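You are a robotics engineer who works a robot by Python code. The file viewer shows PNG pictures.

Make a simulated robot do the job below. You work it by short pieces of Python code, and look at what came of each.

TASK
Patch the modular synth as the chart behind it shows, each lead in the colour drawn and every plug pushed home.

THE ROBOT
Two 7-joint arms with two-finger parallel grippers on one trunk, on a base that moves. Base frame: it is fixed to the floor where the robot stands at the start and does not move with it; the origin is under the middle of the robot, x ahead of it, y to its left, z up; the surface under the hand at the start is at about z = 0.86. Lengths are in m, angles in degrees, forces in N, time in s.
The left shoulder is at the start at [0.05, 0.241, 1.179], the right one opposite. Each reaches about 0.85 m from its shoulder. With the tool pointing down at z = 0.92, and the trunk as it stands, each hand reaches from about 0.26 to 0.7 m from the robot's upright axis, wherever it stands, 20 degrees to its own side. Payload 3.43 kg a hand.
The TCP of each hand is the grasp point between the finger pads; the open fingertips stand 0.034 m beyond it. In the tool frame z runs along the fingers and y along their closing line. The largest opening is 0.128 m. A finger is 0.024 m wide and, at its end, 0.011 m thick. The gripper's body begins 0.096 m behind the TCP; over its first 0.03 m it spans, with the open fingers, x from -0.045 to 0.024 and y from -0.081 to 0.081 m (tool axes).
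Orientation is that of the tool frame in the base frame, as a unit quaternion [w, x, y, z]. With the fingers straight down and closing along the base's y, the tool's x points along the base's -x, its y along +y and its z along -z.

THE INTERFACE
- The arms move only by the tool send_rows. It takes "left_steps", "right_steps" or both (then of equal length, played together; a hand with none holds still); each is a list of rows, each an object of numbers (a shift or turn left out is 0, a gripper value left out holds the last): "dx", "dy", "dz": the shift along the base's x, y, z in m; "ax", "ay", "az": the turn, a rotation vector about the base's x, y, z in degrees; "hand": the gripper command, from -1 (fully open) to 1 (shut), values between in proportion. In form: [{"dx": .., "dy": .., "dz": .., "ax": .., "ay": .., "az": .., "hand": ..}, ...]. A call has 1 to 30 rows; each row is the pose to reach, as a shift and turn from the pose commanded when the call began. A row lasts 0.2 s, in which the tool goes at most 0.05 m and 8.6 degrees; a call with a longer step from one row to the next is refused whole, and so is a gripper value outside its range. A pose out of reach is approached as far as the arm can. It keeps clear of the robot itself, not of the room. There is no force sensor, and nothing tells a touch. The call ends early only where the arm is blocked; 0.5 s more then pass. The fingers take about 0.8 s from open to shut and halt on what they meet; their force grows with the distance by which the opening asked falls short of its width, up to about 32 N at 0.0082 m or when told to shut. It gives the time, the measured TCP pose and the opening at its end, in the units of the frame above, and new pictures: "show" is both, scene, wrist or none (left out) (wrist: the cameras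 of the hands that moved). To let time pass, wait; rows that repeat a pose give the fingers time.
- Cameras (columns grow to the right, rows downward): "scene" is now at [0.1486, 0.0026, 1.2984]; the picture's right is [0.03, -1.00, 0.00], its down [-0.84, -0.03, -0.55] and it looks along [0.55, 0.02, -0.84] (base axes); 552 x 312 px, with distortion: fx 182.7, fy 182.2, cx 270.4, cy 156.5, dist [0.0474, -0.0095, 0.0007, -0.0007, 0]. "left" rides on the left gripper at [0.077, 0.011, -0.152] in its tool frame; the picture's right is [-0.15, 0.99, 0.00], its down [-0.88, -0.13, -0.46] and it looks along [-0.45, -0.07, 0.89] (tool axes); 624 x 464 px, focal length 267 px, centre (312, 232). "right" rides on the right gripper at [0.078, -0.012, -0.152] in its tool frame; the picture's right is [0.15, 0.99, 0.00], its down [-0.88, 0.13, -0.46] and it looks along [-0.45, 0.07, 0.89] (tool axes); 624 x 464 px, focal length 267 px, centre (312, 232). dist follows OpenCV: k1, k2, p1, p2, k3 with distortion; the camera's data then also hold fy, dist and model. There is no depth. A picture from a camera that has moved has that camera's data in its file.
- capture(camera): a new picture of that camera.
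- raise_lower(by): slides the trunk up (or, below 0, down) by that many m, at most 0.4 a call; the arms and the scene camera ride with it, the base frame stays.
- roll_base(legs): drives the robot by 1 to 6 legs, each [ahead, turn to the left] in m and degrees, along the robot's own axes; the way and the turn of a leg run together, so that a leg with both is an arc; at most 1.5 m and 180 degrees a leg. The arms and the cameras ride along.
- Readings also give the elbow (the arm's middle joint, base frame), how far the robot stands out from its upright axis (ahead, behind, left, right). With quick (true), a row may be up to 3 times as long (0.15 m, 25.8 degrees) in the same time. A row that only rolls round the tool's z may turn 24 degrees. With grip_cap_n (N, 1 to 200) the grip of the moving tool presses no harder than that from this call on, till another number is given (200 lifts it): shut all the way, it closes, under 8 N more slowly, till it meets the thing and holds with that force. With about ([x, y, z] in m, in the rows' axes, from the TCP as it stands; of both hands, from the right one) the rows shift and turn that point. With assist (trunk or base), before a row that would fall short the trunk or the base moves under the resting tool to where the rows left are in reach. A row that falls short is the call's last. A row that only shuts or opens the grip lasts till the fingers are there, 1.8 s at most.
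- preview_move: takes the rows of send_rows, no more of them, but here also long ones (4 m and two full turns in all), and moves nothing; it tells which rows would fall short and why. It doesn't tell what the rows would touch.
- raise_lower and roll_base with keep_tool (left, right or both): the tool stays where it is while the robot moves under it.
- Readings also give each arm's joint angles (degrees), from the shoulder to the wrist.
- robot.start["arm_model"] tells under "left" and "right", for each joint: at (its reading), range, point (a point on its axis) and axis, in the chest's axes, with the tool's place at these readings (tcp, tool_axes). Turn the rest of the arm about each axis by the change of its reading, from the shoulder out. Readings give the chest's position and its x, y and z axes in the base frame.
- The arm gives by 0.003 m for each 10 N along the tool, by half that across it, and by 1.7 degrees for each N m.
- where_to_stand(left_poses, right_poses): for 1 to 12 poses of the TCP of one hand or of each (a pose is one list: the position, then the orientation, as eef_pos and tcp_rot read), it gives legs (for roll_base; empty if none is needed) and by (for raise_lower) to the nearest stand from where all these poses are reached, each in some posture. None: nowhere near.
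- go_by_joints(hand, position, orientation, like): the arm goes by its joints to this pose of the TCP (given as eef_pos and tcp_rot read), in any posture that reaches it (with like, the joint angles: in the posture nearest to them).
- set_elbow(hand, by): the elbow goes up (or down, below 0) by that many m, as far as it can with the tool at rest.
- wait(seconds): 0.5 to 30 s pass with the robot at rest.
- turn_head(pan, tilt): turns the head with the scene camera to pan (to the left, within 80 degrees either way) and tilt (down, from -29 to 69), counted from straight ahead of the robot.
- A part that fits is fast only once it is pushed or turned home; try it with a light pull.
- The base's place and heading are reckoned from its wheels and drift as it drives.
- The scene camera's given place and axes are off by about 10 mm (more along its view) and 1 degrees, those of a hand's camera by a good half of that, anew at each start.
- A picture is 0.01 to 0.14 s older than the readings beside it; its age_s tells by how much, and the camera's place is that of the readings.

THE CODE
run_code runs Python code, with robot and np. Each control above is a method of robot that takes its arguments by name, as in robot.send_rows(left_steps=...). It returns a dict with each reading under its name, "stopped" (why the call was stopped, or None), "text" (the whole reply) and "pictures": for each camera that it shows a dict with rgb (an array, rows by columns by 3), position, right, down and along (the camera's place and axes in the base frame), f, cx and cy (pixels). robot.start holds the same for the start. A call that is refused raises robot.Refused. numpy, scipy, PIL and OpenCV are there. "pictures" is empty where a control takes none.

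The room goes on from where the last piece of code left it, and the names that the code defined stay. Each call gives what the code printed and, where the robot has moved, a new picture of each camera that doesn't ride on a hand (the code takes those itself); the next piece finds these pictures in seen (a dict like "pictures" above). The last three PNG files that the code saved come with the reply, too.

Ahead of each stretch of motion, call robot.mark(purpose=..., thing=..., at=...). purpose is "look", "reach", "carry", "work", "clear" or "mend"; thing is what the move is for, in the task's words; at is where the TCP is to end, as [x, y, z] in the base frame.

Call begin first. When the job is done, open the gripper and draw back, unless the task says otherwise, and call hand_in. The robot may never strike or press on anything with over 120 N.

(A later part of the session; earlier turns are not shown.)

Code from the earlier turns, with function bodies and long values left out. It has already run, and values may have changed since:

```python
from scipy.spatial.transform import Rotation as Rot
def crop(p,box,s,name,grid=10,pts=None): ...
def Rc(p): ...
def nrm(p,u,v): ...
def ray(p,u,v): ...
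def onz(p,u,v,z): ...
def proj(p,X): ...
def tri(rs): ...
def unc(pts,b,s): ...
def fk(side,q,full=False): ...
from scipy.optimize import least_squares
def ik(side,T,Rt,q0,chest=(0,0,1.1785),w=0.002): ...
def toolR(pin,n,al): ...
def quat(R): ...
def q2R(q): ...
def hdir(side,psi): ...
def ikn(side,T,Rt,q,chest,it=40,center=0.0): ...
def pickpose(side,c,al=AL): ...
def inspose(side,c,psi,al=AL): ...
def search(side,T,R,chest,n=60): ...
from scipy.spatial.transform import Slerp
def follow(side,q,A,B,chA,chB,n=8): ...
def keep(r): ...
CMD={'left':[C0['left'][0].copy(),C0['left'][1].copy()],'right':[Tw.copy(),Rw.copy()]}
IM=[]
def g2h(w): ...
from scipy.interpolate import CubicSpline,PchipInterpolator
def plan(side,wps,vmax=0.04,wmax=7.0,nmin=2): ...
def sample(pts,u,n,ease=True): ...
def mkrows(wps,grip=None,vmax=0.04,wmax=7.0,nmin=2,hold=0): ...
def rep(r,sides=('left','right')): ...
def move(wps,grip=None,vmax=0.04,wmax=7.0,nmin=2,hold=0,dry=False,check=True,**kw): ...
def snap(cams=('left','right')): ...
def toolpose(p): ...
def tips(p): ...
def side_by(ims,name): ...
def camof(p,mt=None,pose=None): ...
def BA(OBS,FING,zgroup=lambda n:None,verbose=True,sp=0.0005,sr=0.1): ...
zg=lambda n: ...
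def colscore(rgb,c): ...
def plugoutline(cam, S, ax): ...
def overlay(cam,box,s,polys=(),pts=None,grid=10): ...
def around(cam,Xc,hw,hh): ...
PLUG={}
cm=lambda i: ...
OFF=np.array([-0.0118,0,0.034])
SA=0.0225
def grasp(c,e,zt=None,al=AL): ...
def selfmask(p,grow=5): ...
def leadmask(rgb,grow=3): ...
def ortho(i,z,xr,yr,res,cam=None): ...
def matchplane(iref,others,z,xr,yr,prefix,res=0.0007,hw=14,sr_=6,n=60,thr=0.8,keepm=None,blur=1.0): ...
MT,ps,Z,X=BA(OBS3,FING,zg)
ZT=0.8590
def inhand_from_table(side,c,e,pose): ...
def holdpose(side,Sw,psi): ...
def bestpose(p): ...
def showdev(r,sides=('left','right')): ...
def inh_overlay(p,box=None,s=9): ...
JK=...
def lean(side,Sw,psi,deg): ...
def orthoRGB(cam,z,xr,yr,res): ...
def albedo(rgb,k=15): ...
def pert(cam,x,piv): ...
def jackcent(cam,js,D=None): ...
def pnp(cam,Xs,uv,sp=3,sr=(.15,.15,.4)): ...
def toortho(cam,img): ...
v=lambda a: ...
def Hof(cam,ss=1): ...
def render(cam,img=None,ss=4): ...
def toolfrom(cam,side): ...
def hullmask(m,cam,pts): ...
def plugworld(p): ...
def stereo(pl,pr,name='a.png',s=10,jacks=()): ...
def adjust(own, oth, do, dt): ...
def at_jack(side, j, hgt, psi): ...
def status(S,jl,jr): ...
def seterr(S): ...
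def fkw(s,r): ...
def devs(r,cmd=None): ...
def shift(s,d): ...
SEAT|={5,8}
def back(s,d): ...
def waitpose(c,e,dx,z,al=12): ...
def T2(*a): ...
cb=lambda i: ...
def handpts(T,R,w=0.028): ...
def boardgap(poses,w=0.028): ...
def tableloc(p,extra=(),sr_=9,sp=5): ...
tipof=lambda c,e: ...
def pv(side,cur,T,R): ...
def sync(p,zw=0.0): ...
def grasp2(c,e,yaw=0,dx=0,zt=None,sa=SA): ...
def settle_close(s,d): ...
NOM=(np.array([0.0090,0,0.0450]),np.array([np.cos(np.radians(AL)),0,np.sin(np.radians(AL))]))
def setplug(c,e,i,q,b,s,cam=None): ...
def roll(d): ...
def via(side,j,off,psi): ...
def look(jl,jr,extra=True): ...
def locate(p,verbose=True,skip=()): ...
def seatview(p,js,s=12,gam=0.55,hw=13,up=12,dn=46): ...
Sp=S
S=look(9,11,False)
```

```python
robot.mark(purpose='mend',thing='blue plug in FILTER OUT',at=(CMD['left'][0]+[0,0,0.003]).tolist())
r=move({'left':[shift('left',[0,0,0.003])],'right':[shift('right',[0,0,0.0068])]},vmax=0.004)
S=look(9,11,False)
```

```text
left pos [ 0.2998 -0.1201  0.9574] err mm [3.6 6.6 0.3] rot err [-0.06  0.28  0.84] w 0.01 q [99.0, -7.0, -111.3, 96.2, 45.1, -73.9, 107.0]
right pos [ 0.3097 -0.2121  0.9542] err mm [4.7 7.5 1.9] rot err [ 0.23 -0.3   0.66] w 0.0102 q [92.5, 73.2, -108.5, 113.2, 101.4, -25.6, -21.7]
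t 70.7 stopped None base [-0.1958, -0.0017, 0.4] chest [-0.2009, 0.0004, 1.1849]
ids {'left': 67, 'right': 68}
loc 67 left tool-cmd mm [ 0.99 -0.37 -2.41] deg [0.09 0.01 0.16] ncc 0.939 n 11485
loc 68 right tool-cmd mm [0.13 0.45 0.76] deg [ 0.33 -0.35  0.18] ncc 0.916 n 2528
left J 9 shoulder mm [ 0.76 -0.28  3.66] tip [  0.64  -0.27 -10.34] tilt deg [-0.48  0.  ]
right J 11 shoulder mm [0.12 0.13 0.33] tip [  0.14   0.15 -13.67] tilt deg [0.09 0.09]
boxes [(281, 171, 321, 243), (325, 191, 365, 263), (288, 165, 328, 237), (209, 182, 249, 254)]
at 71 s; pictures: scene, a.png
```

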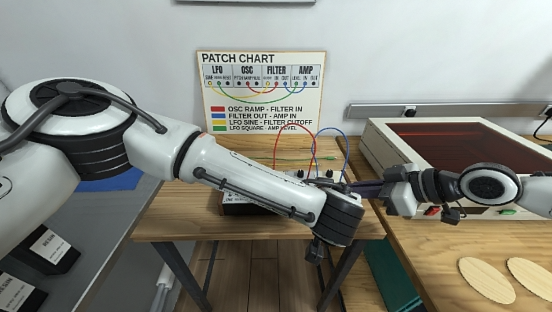

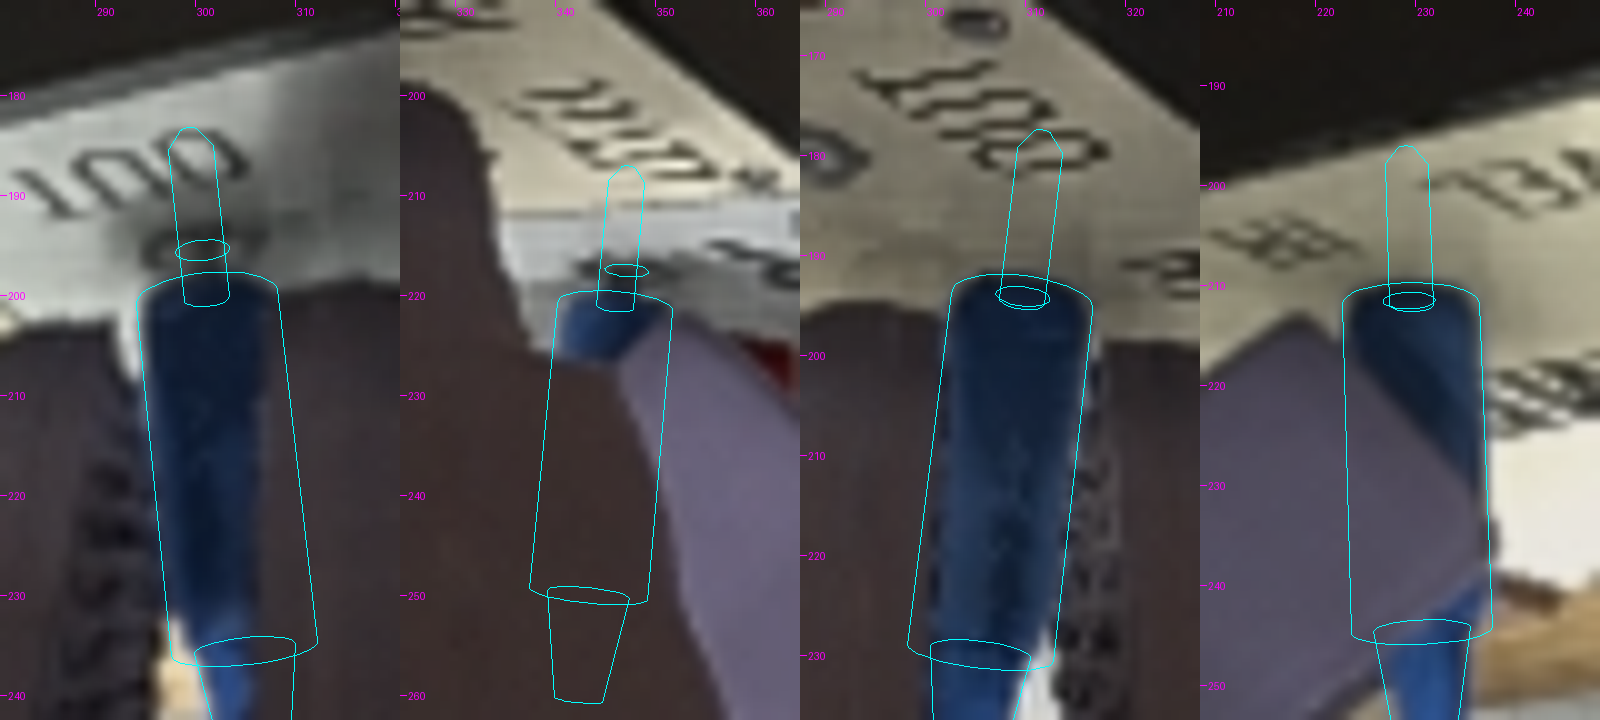

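```python
up=shift('left',[0,0,0.0135]-0.0006*hdir('left',12));dn=(up[0]+[0,0,-0.0095],up[1])
r=move({'left':[up]},vmax=0.006)
r=move({'left':[dn]},vmax=0.004)
S=look(9,11,False)
```

```text
left pos [ 0.2994 -0.1194  0.9705] err mm [ 3.8  7.2 -0.1] rot err [-0.18 -0.43  0.95] w 0.01 q [100.3, -6.3, -110.0, 97.2, 45.8, -74.7, 106.4]
t 71.8 stopped None base [-0.1958, -0.0018, 0.4] chest [-0.2014, 0.0005, 1.1851]
left pos [ 0.2982 -0.1197  0.9631] err mm [2.6 6.9 2. ] rot err [-0.26 -0.68  0.8 ] w 0.01 q [99.2, -6.6, -110.8, 97.0, 44.3, -74.6, 107.2]
t 72.7 stopped None base [-0.1958, -0.0018, 0.4] chest [-0.2015, 0.0, 1.1845]
ids {'left': 69, 'right': 70}
loc 69 left tool-cmd mm [ 1.09 -0.21 -0.06] deg [-0.24 -0.88  0.08] ncc 0.941 n 12492
loc 70 right tool-cmd mm [-0.38  0.06  0.75] deg [ 0.35 -0.47  0.09] ncc 0.898 n 2611
left J 9 shoulder mm [ 0.8  -0.23 10.46] tip [ 0.9  -0.31 -3.54] tilt deg [ 0.41 -0.33]
right J 11 shoulder mm [-0.28 -0.28  0.37] tip [ -0.22  -0.26 -13.63] tilt deg [0.22 0.1 ]
boxes [(281, 171, 321, 243), (324, 198, 364, 270), (288, 165, 328, 237), (208, 174, 248, 246)]
at 73 s; pictures: scene, a.png
```

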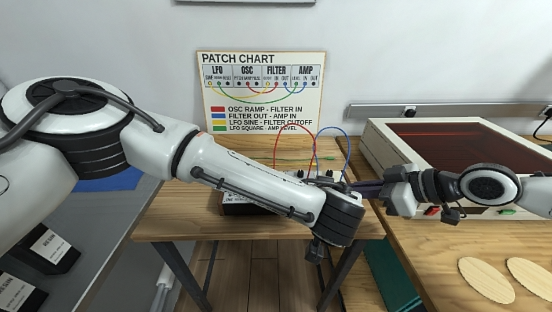

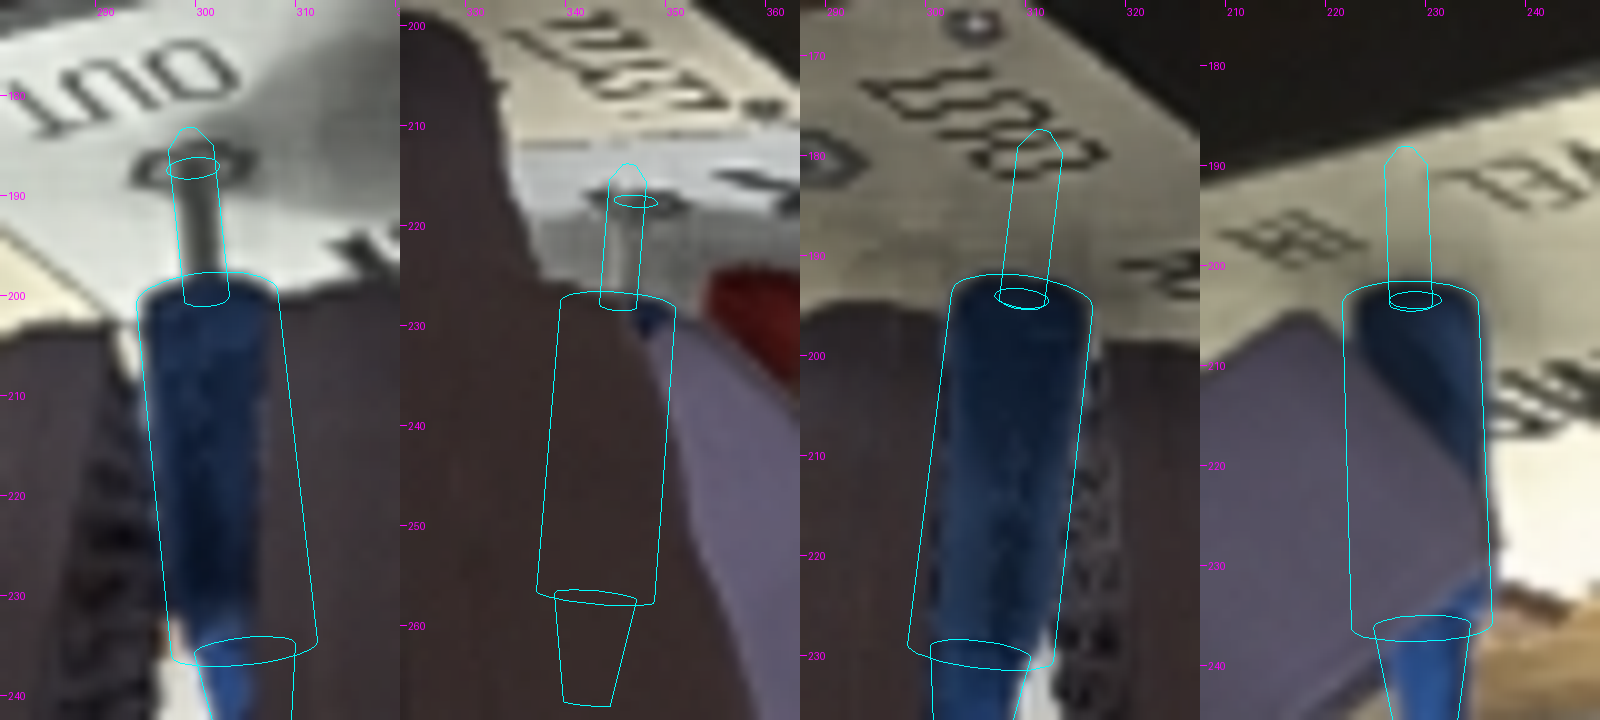

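```python
robot.mark(purpose='work',thing='blue plug into FILTER OUT',at=(CMD['left'][0]+[0,0,-0.01]).tolist())
r=move({'left':[shift('left',[-0.0003,0.0001,-0.017])]},vmax=0.004)
S=look(9,11,False)
```

```text
left pos [ 0.2996 -0.121   0.9514] err mm [4.3 5.5 7.3] rot err [-0.44 -1.43  1.01] w 0.01 q [97.6, -7.1, -111.9, 96.5, 42.0, -74.9, 108.5]
t 74.0 stopped None base [-0.1958, -0.0017, 0.4] chest [-0.2015, 0.0004, 1.1858]
ids {'left': 71, 'right': 72}
loc 71 left tool-cmd mm [ 0.75 -0.31  6.13] deg [-0.36 -1.52  0.22] ncc 0.936 n 9883
loc 72 right tool-cmd mm [-0.71 -0.27  0.89] deg [ 0.3  -0.4   0.06] ncc 0.922 n 2143
left J 9 shoulder mm [ 0.56 -0.23 -0.02] tip [  0.81  -0.34 -14.02] tilt deg [ 1.05 -0.45]
right J 11 shoulder mm [-0.63 -0.66  0.47] tip [ -0.59  -0.65 -13.53] tilt deg [0.15 0.05]
boxes [(281, 171, 321, 243), (325, 187, 365, 259), (288, 165, 328, 237), (208, 186, 248, 258)]
at 74 s; pictures: scene, a.png
```

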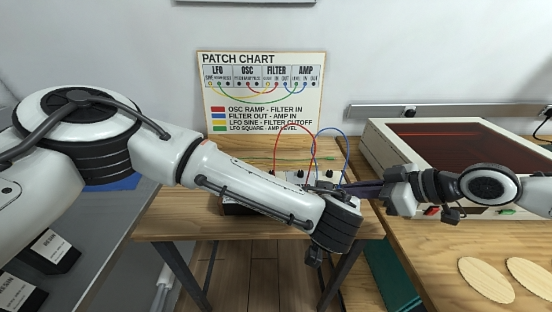

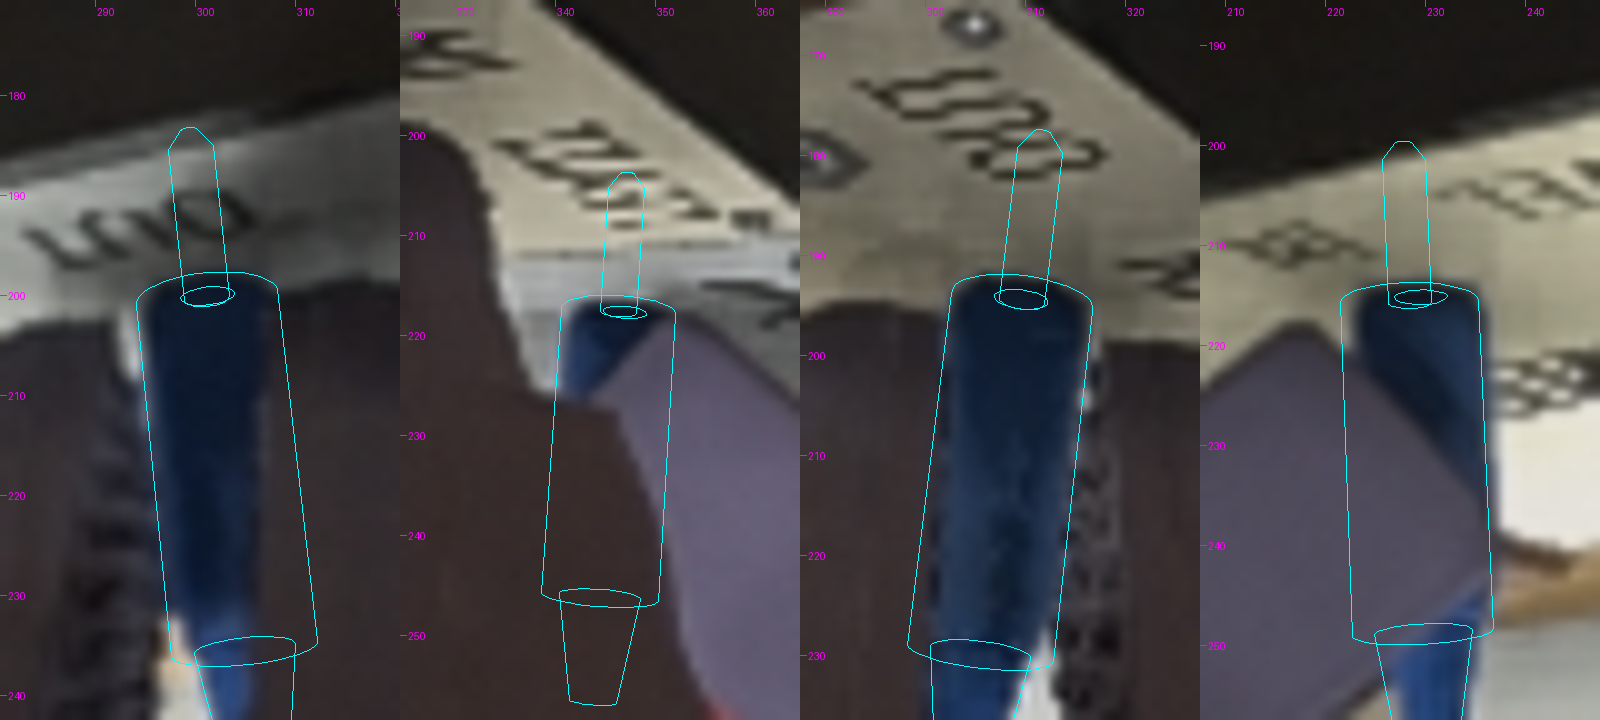

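```python
r=move({'left':[shift('left',[0,0,0.0092])],'right':[shift('right',[0,0,0.0028])]},vmax=0.004)
S=look(9,11,False)
side_by(seatview(S['left'],(8,9,11))+seatview(S['right'],(9,11)),'b.png')
```

```text
left pos [ 0.3    -0.1212  0.9528] err mm [ 4.7  5.3 -0.5] rot err [-0.23 -0.32  0.8 ] w 0.01 q [97.8, -6.8, -111.3, 96.5, 43.4, -74.5, 107.3]
right pos [ 0.3096 -0.2116  0.9543] err mm [ 4.6  8.  -0.8] rot err [ 0.17 -0.04  0.79] w 0.0102 q [92.7, 73.3, -108.4, 113.2, 101.5, -26.2, -21.5]
t 74.9 stopped None base [-0.1958, -0.0018, 0.4] chest [-0.2006, -0.0004, 1.1852]
ids {'left': 73, 'right': 74}
loc 73 left tool-cmd mm [ 1.24 -0.34 -2.51] deg [-0.05 -0.43  0.11] ncc 0.936 n 10459
loc 74 right tool-cmd mm [-0.43 -0.25 -1.93] deg [ 0.25 -0.03  0.15] ncc 0.923 n 2161
left J 9 shoulder mm [ 0.38 -0.14 -0.02] tip [  0.37  -0.17 -14.02] tilt deg [-0.04 -0.13]
right J 11 shoulder mm [-0.62 -0.64  0.31] tip [ -0.68  -0.64 -13.69] tilt deg [-0.22 -0.  ]
boxes [(281, 171, 321, 243), (325, 187, 365, 259), (288, 165, 328, 237), (208, 186, 248, 258)]
at 75 s; pictures: scene, a.png, b.png
```

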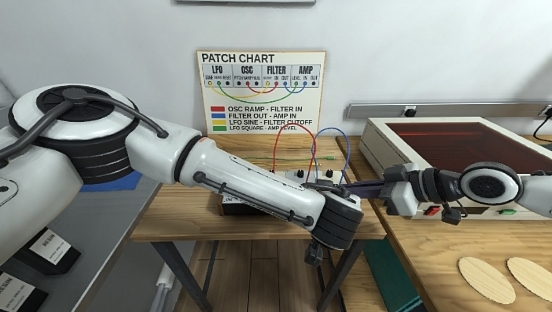

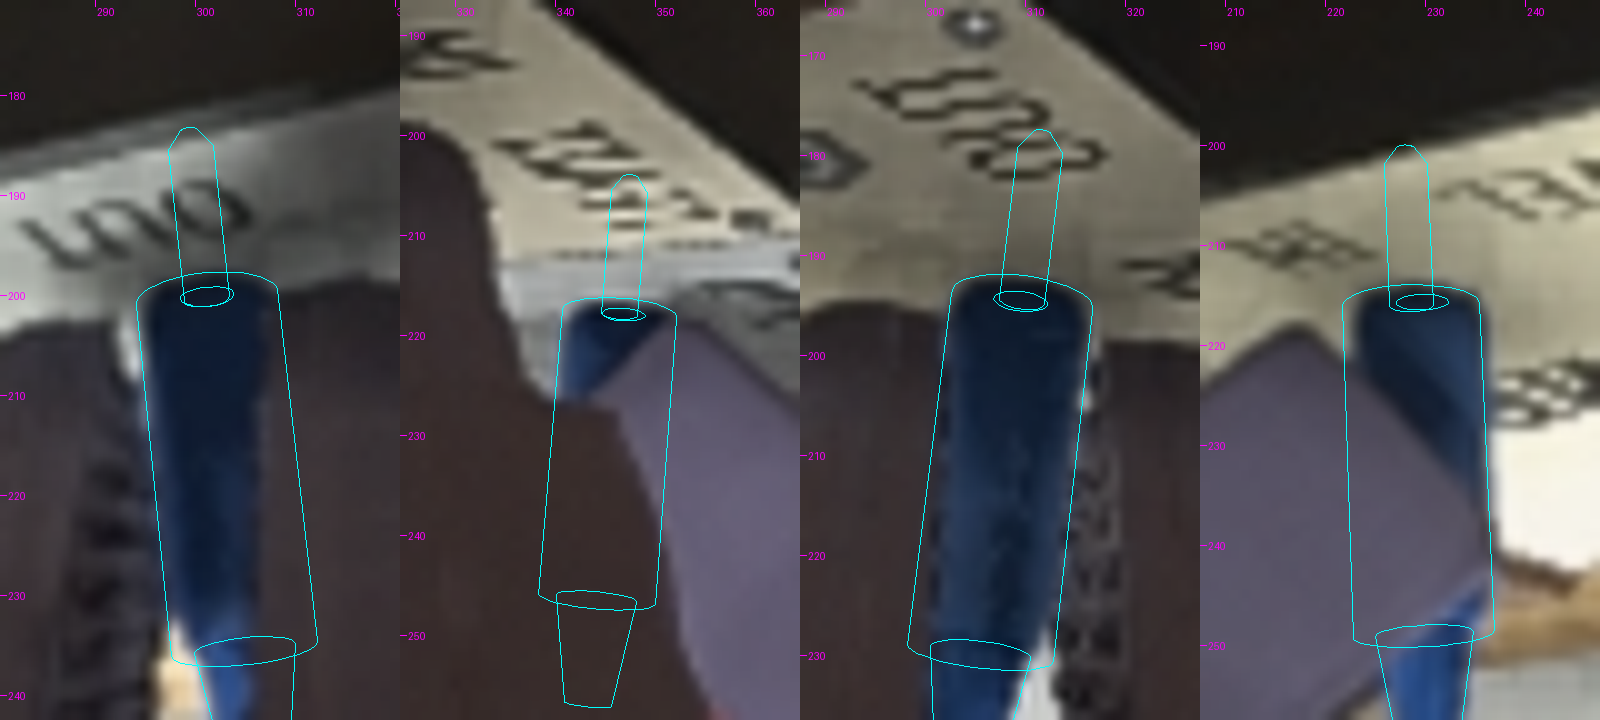

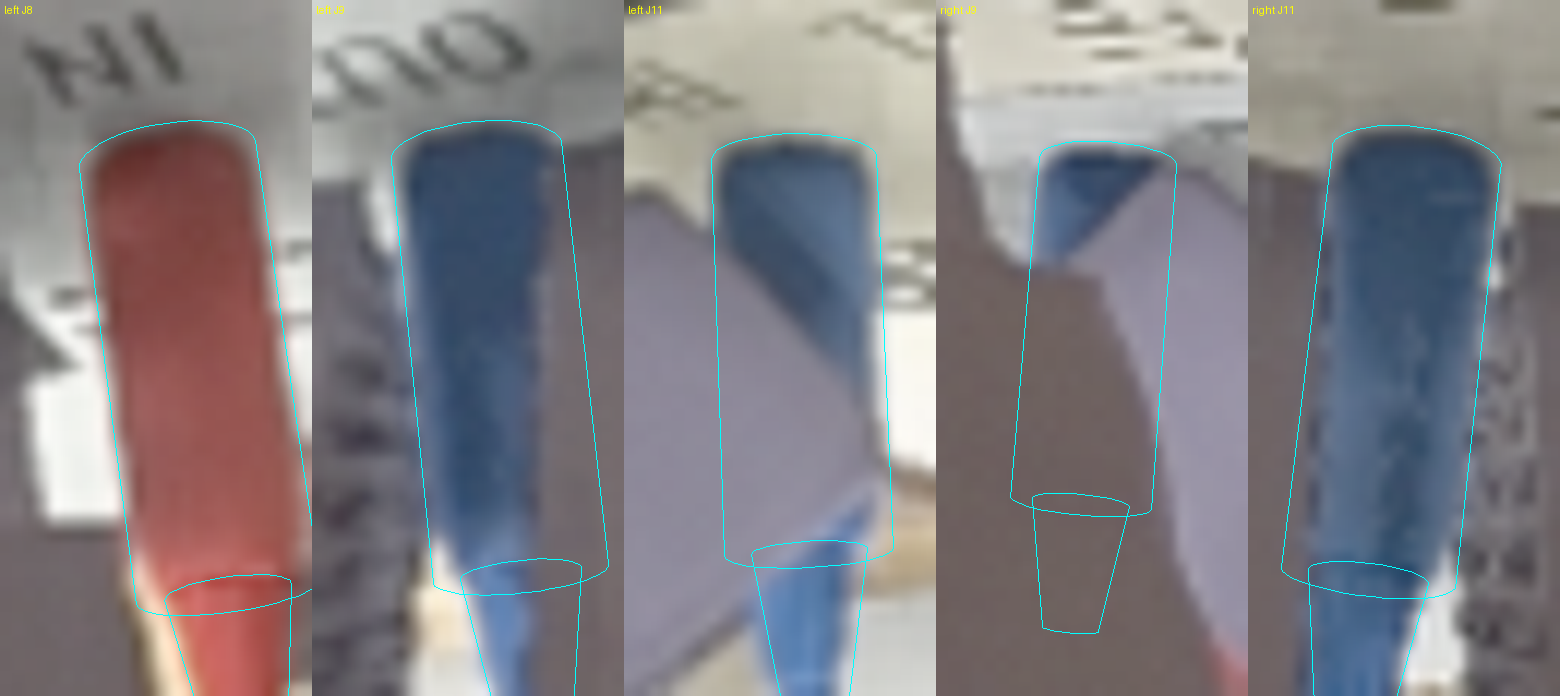

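```python
robot.mark(purpose='clear',thing='blue plugs',at=(CMD['right'][0]-0.045*CMD['right'][1][:,2]).tolist())
r=keep(robot.send_rows(left_steps=[{'hand':g2h(0.017)}],right_steps=[{'hand':g2h(0.02)}]));print(r['left_grip_width'],r['right_grip_width'],r['time'])
SEAT|={9,11};INH={'left':None,'right':None}
def midR(Ra,Rb,s): return Slerp([0,1],Rot.from_matrix([Ra,Rb]))(s).as_matrix()
WL=waitpose('yellow','L',-0.21,1.0,22);WR=(np.array([0.31,-0.29,1.06]),toolR(PLUG['yellow','R'][1],[0,0,-1],10))
bl=back('left',0.045);br=back('right',0.045)
wl=[bl,(np.array([0.255,0.07,1.01]),midR(bl[1],WL[1],0.4)),WL];wr=[br,WR]
sm=move({'left':wl,'right':wr},dry=True,vmax=0.035,wmax=7)
for a,b in list(zip(sm['left'],sm['right'])):
    A=np.vstack(handpts(*a,0.017));B=np.vstack(handpts(*b,0.02))
    f=lambda Q:Q[(Q[:,1]>-0.24)&(Q[:,1]<0.0)&(Q[:,2]<1.14)][:,0].max(initial=0).round(3)
    print(a[0].round(3),b[0].round(3),'hands',np.linalg.norm(A[:,None]-B[None],axis=2).min().round(3),'max x in arch zone',f(A),f(B),'box',np.round(B[(B[:,1]<-.36)&(B[:,2]<1.03)&(B[:,0]>.24)],3).tolist())
```

```text
0.0173 0.0199 75.8
18 rows; every row is in reach
[ 0.278 -0.125  0.968] [ 0.297 -0.228  0.964] hands 0.039 max x in arch zone 0.315 0.335 box []
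[ 0.261 -0.117  0.984] [ 0.284 -0.243  0.98 ] hands 0.06 max x in arch zone 0.298 0.322 box []
[ 0.259 -0.099  0.992] [ 0.283 -0.25   0.989] hands 0.085 max x in arch zone 0.296 0.32 box []
[ 0.257 -0.069  0.999] [ 0.283 -0.255  0.998] hands 0.121 max x in arch zone 0.294 0.285 box []
[ 0.256 -0.032  1.004] [ 0.283 -0.26   1.006] hands 0.163 max x in arch zone 0.293 0.283 box []
[0.256 0.006 1.007] [ 0.283 -0.265  1.013] hands 0.208 max x in arch zone 0.271 0.282 box []
[0.255 0.042 1.009] [ 0.284 -0.269  1.021] hands 0.251 max x in arch zone 0.186 0.28 box []
[0.255 0.071 1.01 ] [ 0.284 -0.273  1.027] hands 0.283 max x in arch zone 0.0 0.0 box []
[0.256 0.096 1.01 ] [ 0.285 -0.276  1.034] hands 0.307 max x in arch zone 0.0 0.0 box []
[0.26  0.119 1.01 ] [ 0.287 -0.28   1.039] hands 0.329 max x in arch zone 0.0 0.0 box []
[0.266 0.142 1.01 ] [ 0.288 -0.282  1.044] hands 0.342 max x in arch zone 0.0 0.0 box []
[0.273 0.163 1.009] [ 0.29  -0.285  1.049] hands 0.348 max x in arch zone 0.0 0.0 box []
[0.282 0.184 1.008] [ 0.293 -0.286  1.053] hands 0.35 max x in arch zone 0.0 0.0 box []
[0.293 0.203 1.007] [ 0.296 -0.288  1.056] hands 0.348 max x in arch zone 0.0 0.0 box []
[0.305 0.221 1.006] [ 0.3   -0.289  1.058] hands 0.345 max x in arch zone 0.0 0.0 box []
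[0.318 0.238 1.003] [ 0.304 -0.29   1.059] hands 0.34 max x in arch zone 0.0 0.0 box []
[0.33  0.25  1.001] [ 0.308 -0.29   1.06 ] hands 0.335 max x in arch zone 0.0 0.0 box []
[0.335 0.255 1.   ] [ 0.31 -0.29  1.06] hands 0.331 max x in arch zone 0.0 0.0 box []
at 76 s; pictures: scene
```

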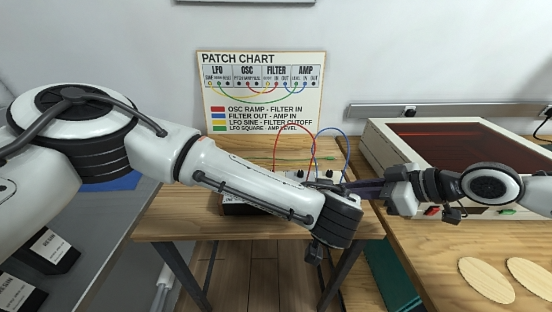

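```python
wl=[back('left',0.02)]+wl;wr=[back('right',0.02)]+wr
robot.mark(purpose='reach',thing='yellow lead',at=(WL[0]+[0.2,0,0]).tolist())
rows,sm=mkrows({'left':wl,'right':wr},None,0.035,7)
for s in rows:
    for k,rw in enumerate(rows[s]):
        if k>=3: rw['hand']=g2h(0.028)
r=keep(robot.send_rows(left_steps=rows['left'],right_steps=rows['right']))
for s in sm: CMD[s]=[np.array(sm[s][-1][0]),sm[s][-1][1]]
rep(r)
SC1=snap(('scene',))['scene']
crop(SC1,(150,60,410,240),5,'c.png',20)
```

```text
left pos [0.3339 0.2615 1.0018] err mm [-1.4  6.3  1.8] rot err [-0.38  0.04  0.87] w 0.0279 q [111.5, 27.3, -116.9, 80.8, 96.1, -92.5, -46.1]
right pos [ 0.3171 -0.2839  1.0614] err mm [7.1 6.1 1.4] rot err [ 0.1  -0.07  0.69] w 0.0278 q [116.0, 41.0, -109.1, 84.6, 102.2, -97.2, -46.6]
t 79.9 stopped None base [-0.1959, -0.0018, 0.4] chest [-0.2022, 0.0004, 1.1824]
ids {'scene': 75}
at 80 s; pictures: scene, c.png
```

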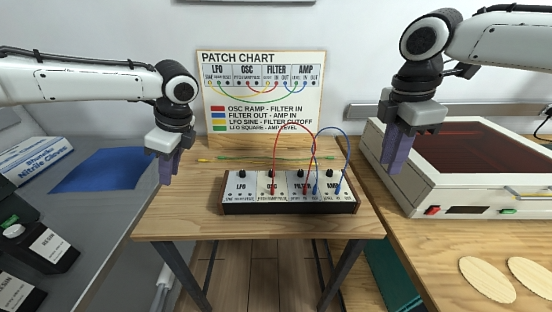

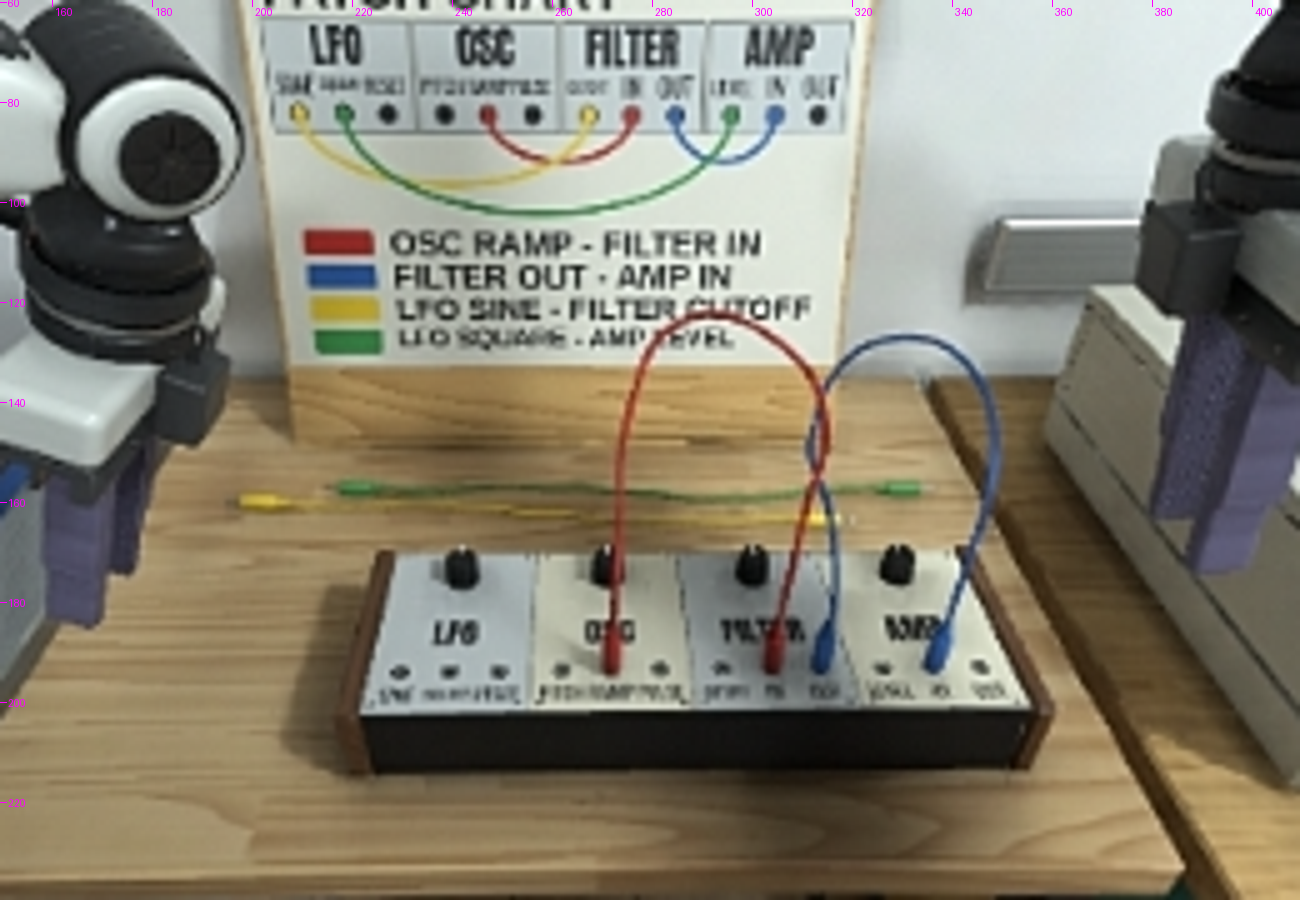

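```python
r=roll(0.2)
S=snap(('left','right','scene'));SC2=S['scene']
side_by([overlay(camof(S['left']),(230,100,400,290),5,sum([plugoutline(camof(S['left']),*PLUG[c,'L']) for c in('green','yellow')],[])),overlay(camof(S['right']),(220,130,390,320),5,sum([plugoutline(camof(S['right']),*PLUG[c,'R']) for c in('green','yellow')],[]))],'a.png')
crop(SC2,(230,150,430,312),5,'c.png',10)
```

```text
left pos [0.5396 0.2649 1.0013] err mm [-2.   6.8  1.3] rot err [-0.3  -0.07  1.01] w 0.0279 q [111.5, 27.3, -116.8, 80.9, 96.1, -92.5, -46.0]
right pos [ 0.5197 -0.2785  1.0603] err mm [3.4 8.6 0.3] rot err [ 0.33 -0.16  0.78] w 0.0278 q [116.0, 41.0, -109.1, 84.6, 102.2, -97.1, -46.5]
t 81.8 stopped None base [0.0027, 0.0018, 0.8] chest [0.0041, 0.0033, 1.1837]
[0.2063 0.0029 0.    ] [[0.9999, 0.0155, -0.0003], [-0.0155, 0.9999, 0.0], [0.0003, 0.0, 1.0]]
ids {'left': 76, 'right': 77, 'scene': 78}
at 82 s; pictures: scene, a.png, c.png
```

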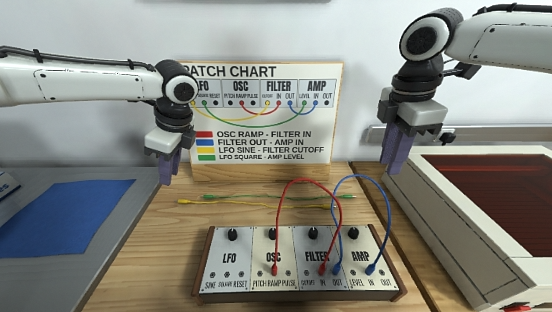

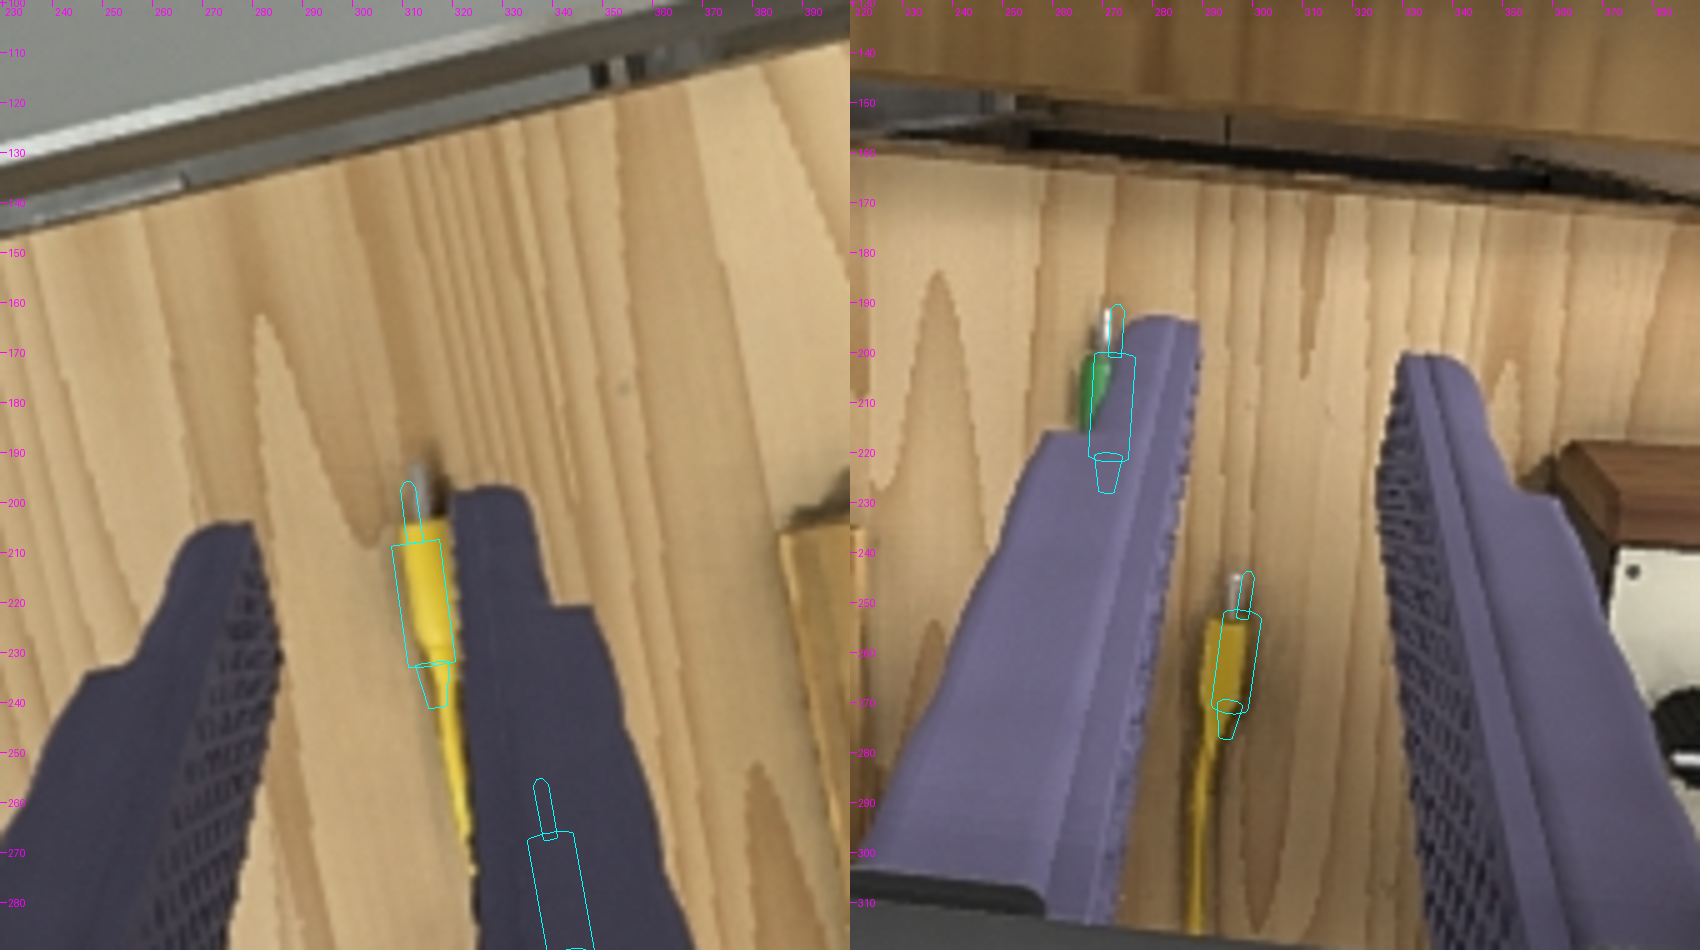

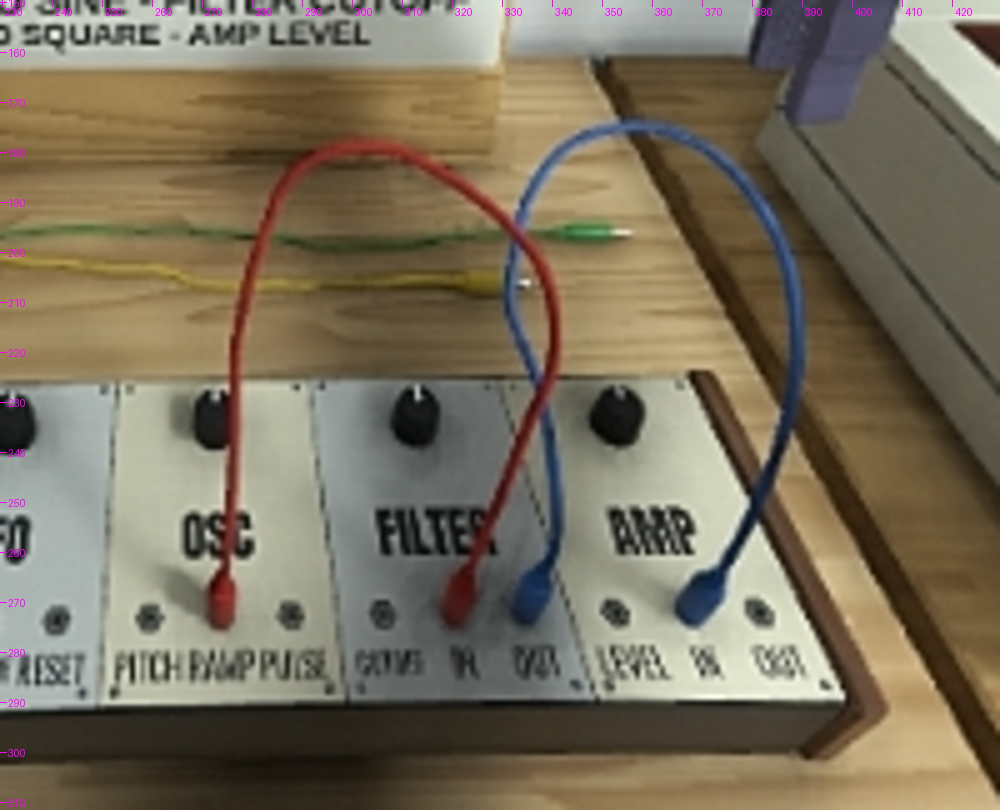

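```python
tableloc(S['left'],[(tipof('yellow','L'),unc([(416,461)],(230,100),5)[0])])
tableloc(S['right'],[(tipof(c,'R'),unc([q],(220,130),5)[0]) for c,q in dict(yellow=(1238-850,573),green=(1108-850,307)).items()])
def scenefix(sc,pts):
    Xs=np.array([a for a,b in pts]);uv=np.array([b for a,b in pts])
    f=lambda x:np.r_[(proj(pert(sc,x,sc['position']),Xs)-uv).ravel()/.4,x/np.r_[12,12,12,1,1,1]]
    s=least_squares(f,np.zeros(6));print(s.x.round(1),np.abs(s.fun[:-6]).max().round(1));return pert(sc,s.x,sc['position'])
u1=lambda *q:unc([q],(150,60),5)[0];u2=lambda *q:unc([q],(230,150),5)[0]
c1=scenefix(SC1,[(JK[1],u1(399,672)),(JK[4],u1(561,669)),(JK[7],u1(722,668)),(JK[12],u1(980,667)),(np.array([.6473,-.2087,.9287]),u1(841,366)),(tipof('green','R'),u1(933,489))])
c2=scenefix(SC2,[(JK[3],u2(57,620)),(JK[4],u2(149,618)),(JK[7],u2(383,613)),(JK[12],u2(759,612)),(np.array([.6473,-.2087,.9287]),u2(495,66)),(tipof('green','R'),u2(632,233))])
def dense(q):
    q=np.array(q,float);t=np.r_[0,np.cumsum(np.linalg.norm(np.diff(q,axis=0),axis=1))];return CubicSpline(t,q)(np.linspace(0,t[-1],200))
cur={'red':([(612,625),(619,520),(624,420),(650,345),(715,314),(790,352),(825,425),(810,510),(780,622)],[(224,565),(234,450),(238,330),(280,195),(365,147),(460,182),(540,270),(545,390),(470,562)]),
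     'blue':([(828,620),(834,520),(812,460),(828,380),(905,338),(970,370),(996,450),(980,530),(946,618)],[(545,562),(555,460),(512,310),(530,195),(630,126),(740,175),(795,290),(785,430),(718,568)])}
ARC={}
for c,(a,b) in cur.items():
    A=dense(unc(a,(150,60),5));B=dense(unc(b,(230,150),5));j0,j1=(5,8) if c=='red' else(9,11)
    from scipy.spatial import cKDTree
    ta,tb=cKDTree(A),cKDTree(B);n=15;t=np.linspace(0,1,n)
    P0=np.outer(1-t,JK[j0])+np.outer(t,JK[j1])+np.outer(np.sin(np.pi*t),[.06,0,.16])+[0,0,.04]
    def f(x):
        Q=x.reshape(-1,3);L=np.linalg.norm(np.diff(Q,axis=0),axis=1)
        return np.r_[ta.query(proj(c1,Q))[0],tb.query(proj(c2,Q))[0],(L-L.mean())*500,np.diff(Q,2,axis=0).ravel()*60,(Q[[0,-1]]-P0[[0,-1]]).ravel()*500]
    ARC[c]=least_squares(f,P0.ravel()).x.reshape(-1,3);print(c,ARC[c].round(3).tolist())
def segd(Q,a,b):
    t=np.clip((Q-a)@(b-a)/((b-a)@(b-a)),0,1);return np.linalg.norm(Q-a-np.outer(t,b-a),axis=1).min()
for c,e,s in(('yellow','R','right'),('green','R','right')):
    for al in(40,35):
        S_,ax=PLUG[c,e];R=toolR(ax,[0,0,-1],al);T=np.r_[(S_-ax*SA)[:2],ZT]-R@OFF
        for sd in([100,15,-127,88,88,-93,-22],[115,5,-145,88,88,-80,-22]):
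            ch=np.array([0.003,0,1.184]);q,e_,m=ikn(s,T,R,sd,ch);p=fk(s,q,True)[2]+ch
            print(c,al,q.round(0),'elbow',p[3].round(3),'wrist',p[5].round(3),{k:(segd(v,p[3],p[5]).round(3),segd(v,p[5],T).round(3)) for k,v in ARC.items()})
```

```text
t {76: 5}
t {76: 6}
t {76: 7}
t {76: 8}
tableloc 76 left n 16 med res 0.09 tool-cmd [-2.72 -4.38  1.82] [-0.1   0.06 -0.07] sd [0.86 1.29 0.91]
t {77: 2}
t {77: 3}
t {77: 2}
t {77: 3}
tableloc 77 right n 7 med res 0.21 tool-cmd [-3.02 -1.19  0.81] [-0.    0.06 -0.19] sd [1.44 1.29 1.36]
[  3.3  -6.9 -12.1  -0.3   0.5  -1.2] 2.0
[ -1.3  -8.9 -12.4  -0.1   0.3  -1.6] 1.3
red [[0.324, -0.013, 0.956], [0.339, -0.016, 0.979], [0.352, -0.017, 1.003], [0.362, -0.018, 1.028], [0.369, -0.019, 1.054], [0.373, -0.023, 1.081], [0.38, -0.038, 1.103], [0.385, -0.063, 1.111], [0.38, -0.089, 1.102], [0.368, -0.109, 1.087], [0.355, -0.12, 1.064], [0.342, -0.119, 1.039], [0.333, -0.114, 1.013], [0.325, -0.107, 0.986], [0.324, -0.104, 0.957]]
blue [[0.324, -0.132, 0.956], [0.348, -0.143, 0.968], [0.373, -0.141, 0.98], [0.398, -0.137, 0.99], [0.419, -0.135, 1.008], [0.427, -0.137, 1.034], [0.426, -0.144, 1.059], [0.435, -0.168, 1.069], [0.427, -0.194, 1.072], [0.405, -0.211, 1.065], [0.383, -0.218, 1.05], [0.362, -0.217, 1.03], [0.346, -0.212, 1.008], [0.334, -0.205, 0.983], [0.324, -0.196, 0.957]]
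yellow 40 [  95.   -0. -124.   63.   93.  -99.  -27.] elbow [ 0.363 -0.223  1.201] wrist [ 0.529 -0.008  1.073] {'red': (np.float64(0.08), np.float64(0.155)), 'blue': (np.float64(0.085), np.float64(0.119))}
yellow 40 [ 101.   -5. -137.   63.  106.  -90.  -29.] elbow [ 0.357 -0.198  1.231] wrist [ 0.529 -0.008  1.073] {'red': (np.float64(0.08), np.float64(0.155)), 'blue': (np.float64(0.102), np.float64(0.119))}
yellow 35 [  97.    4. -122.   67.   93.  -95.  -27.] elbow [ 0.363 -0.246  1.21 ] wrist [ 0.528 -0.027  1.087] {'red': (np.float64(0.092), np.float64(0.149)), 'blue': (np.float64(0.086), np.float64(0.114))}
yellow 35 [ 104.   -1. -135.   67.  106.  -87.  -28.] elbow [ 0.357 -0.219  1.243] wrist [ 0.528 -0.027  1.087] {'red': (np.float64(0.093), np.float64(0.149)), 'blue': (np.float64(0.104), np.float64(0.114))}
green 40 [  96.    7. -126.   62.   89.  -94.  -37.] elbow [ 0.362 -0.264  1.205] wrist [ 0.561 -0.08   1.073] {'red': (np.float64(0.122), np.float64(0.18)), 'blue': (np.float64(0.073), np.float64(0.134))}
green 40 [ 102.    2. -141.   62.  102.  -86.  -38.] elbow [ 0.36  -0.238  1.233] wrist [ 0.561 -0.08   1.073] {'red': (np.float64(0.118), np.float64(0.18)), 'blue': (np.float64(0.085), np.float64(0.134))}
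green 35 [  97.   11. -125.   65.   89.  -91.  -38.] elbow [ 0.359 -0.285  1.212] wrist [ 0.56  -0.1    1.087] {'red': (np.float64(0.136), np.float64(0.18)), 'blue': (np.float64(0.081), np.float64(0.133))}
green 35 [ 104.    6. -139.   65.  103.  -82.  -38.] elbow [ 0.358 -0.258  1.243] wrist [ 0.56  -0.1    1.087] {'red': (np.float64(0.133), np.float64(0.18)), 'blue': (np.float64(0.091), np.float64(0.133))}
at 82 s; pictures: none, as the robot has not moved
```

```python
YAW=0.9
sync(S['left'],0.3);sync(S['right'],0.3)
T,R=grasp2('yellow','L',0,zt=0.8584,sa=0.023);print(boardgap([(T,R)]))
robot.mark(purpose='reach',thing='yellow lead, left plug',at=T.tolist())
r=move({'left':[(T+[0,0,0.025],R),(T,R)]},vmax=0.018,wmax=5);devs(r)
Sa=snap(('left',));cam=camof(Sa['left'])
overlay(cam,(255,165,355,265),8,plugoutline(cam,*PLUG['yellow','L'])).save('a.png')
```

```text
[np.float64(53.9), np.float64(59.9)]
left pos [0.5439 0.2537 0.8941] err mm [ 1.1 14.2  2.1] rot err [-0.31  0.09  0.93] w 0.0276 q [98.5, 11.7, -126.4, 72.0, 85.7, -92.1, -35.8]
t 83.7 stopped None base [0.0032, 0.0018, 0.8] chest [0.0042, 0.0033, 1.1838]
   left FK+chest-CMD [4.6 5.1 2.8] eef-CMD [ 1.1 14.2  2.1] deg [-0.31  0.15 -0.06] [0.0042, 0.0033, 1.1838] [-0.354, 0.047]
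   right FK+chest-CMD [4.2 1.7 2.6] eef-CMD [6.5 9.8 0.5] deg [ 0.26 -0.21  0.  ] [0.0042, 0.0033, 1.1838] [-0.354, 0.047]
ids {'left': 79}
at 84 s; pictures: scene, a.png
```

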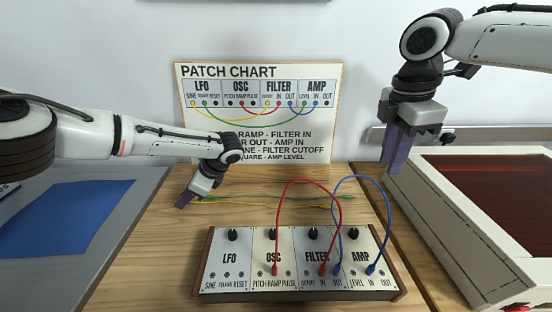

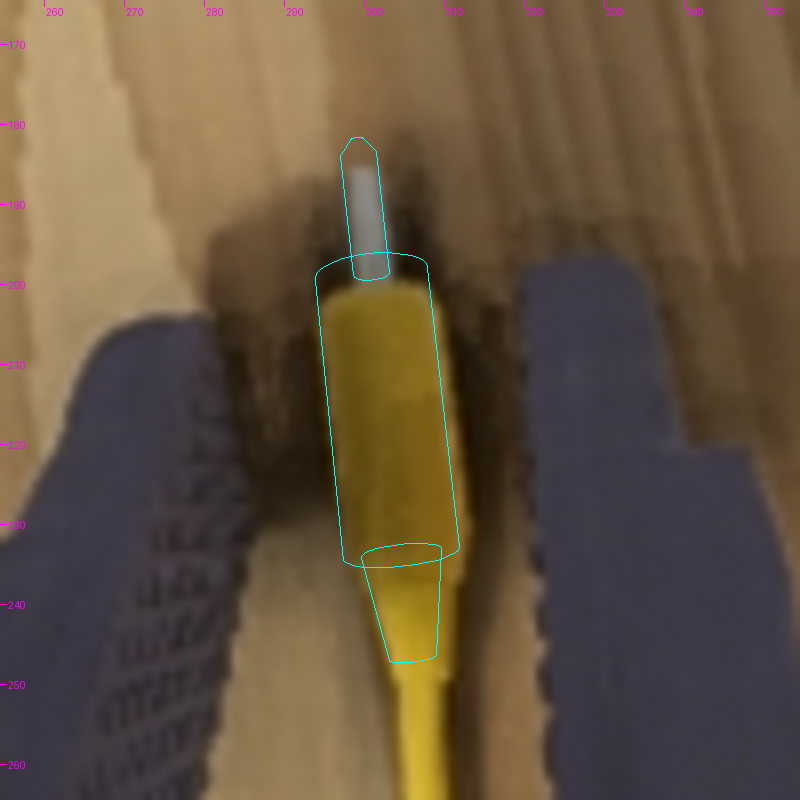

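```python
ps[76]=IM[76]['tl']
cam=tableloc(Sa['left'],[(tipof('yellow','L'),unc([(362,165)],(255,165),8)[0])]*3)
T_,R_=Sa['left']['tl'];print('A corner',T_+R_@OFF,'plug in tool',R_.T@(PLUG['yellow','L'][0]-T_))
overlay(cam,(255,165,355,265),8,plugoutline(cam,*PLUG['yellow','L'])).save('a.png')
```

```text
t {}
t {}
t {79: 1}
t {79: 1}
tableloc 79 left n 5 med res 0.02 tool-cmd [-0.12  2.27  0.87] [ 0.04  0.02 -0.18] sd [0.81 0.8  1.21]
A corner [0.5436 0.2545 0.8593] plug in tool [0.0069 0.0002 0.0439]
at 84 s; pictures: a.png
```

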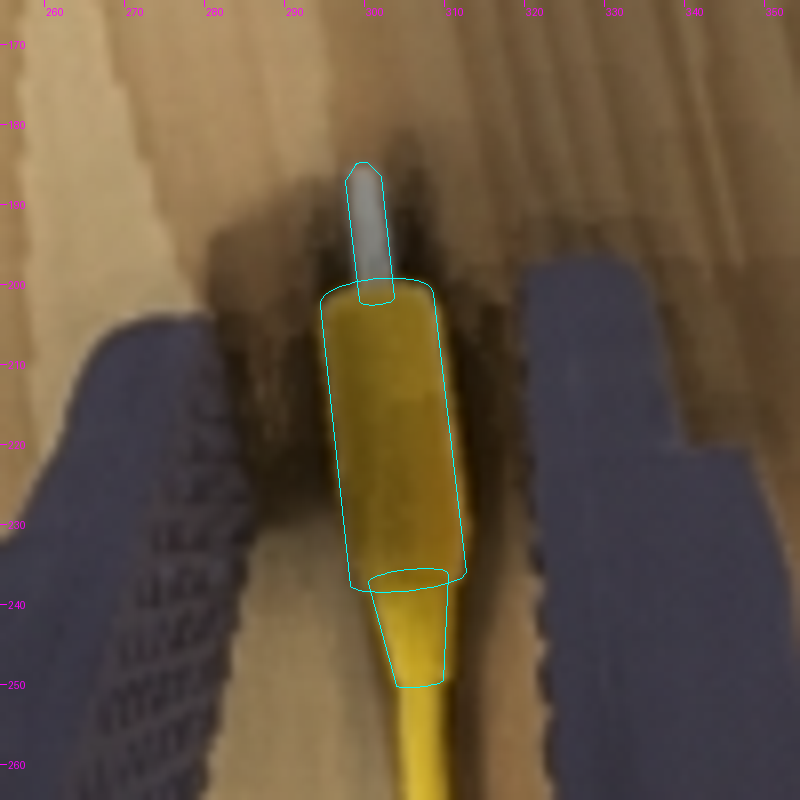

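```python
r=settle_close('left',-0.0028*PLUG['yellow','L'][1]+[0.0003,0,-0.0005])
CMD['left'][0]=CMD['left'][0]+[0,0.0022,0]
INH['left']=(NOM[0].copy(),NOM[1].copy())
Sb=snap(('left',));inh_overlay(Sb['left']).save('a.png')
```

```text
left pos [0.544  0.2491 0.8945] err mm [ 1.1 12.4  3. ] rot err [-0.16 -0.12  1.02] w 0.0098 q [98.2, 11.0, -126.2, 71.3, 85.7, -92.3, -35.5]
t 84.5 stopped None base [0.0069, 0.0065, 1.0] chest [0.0043, 0.0032, 1.1837]
   left FK+chest-CMD [5.6 3.5 2.8] eef-CMD [ 1.1 12.4  3. ] deg [-0.25 -0.11  0.09] [0.0043, 0.0032, 1.1837] [-0.354, 0.047]
   right FK+chest-CMD [4.3 1.6 2.5] eef-CMD [6.5 9.6 0.3] deg [ 0.26 -0.21  0.  ] [0.0043, 0.0032, 1.1837] [-0.354, 0.047]
ids {'left': 80}
at 85 s; pictures: scene, a.png
```

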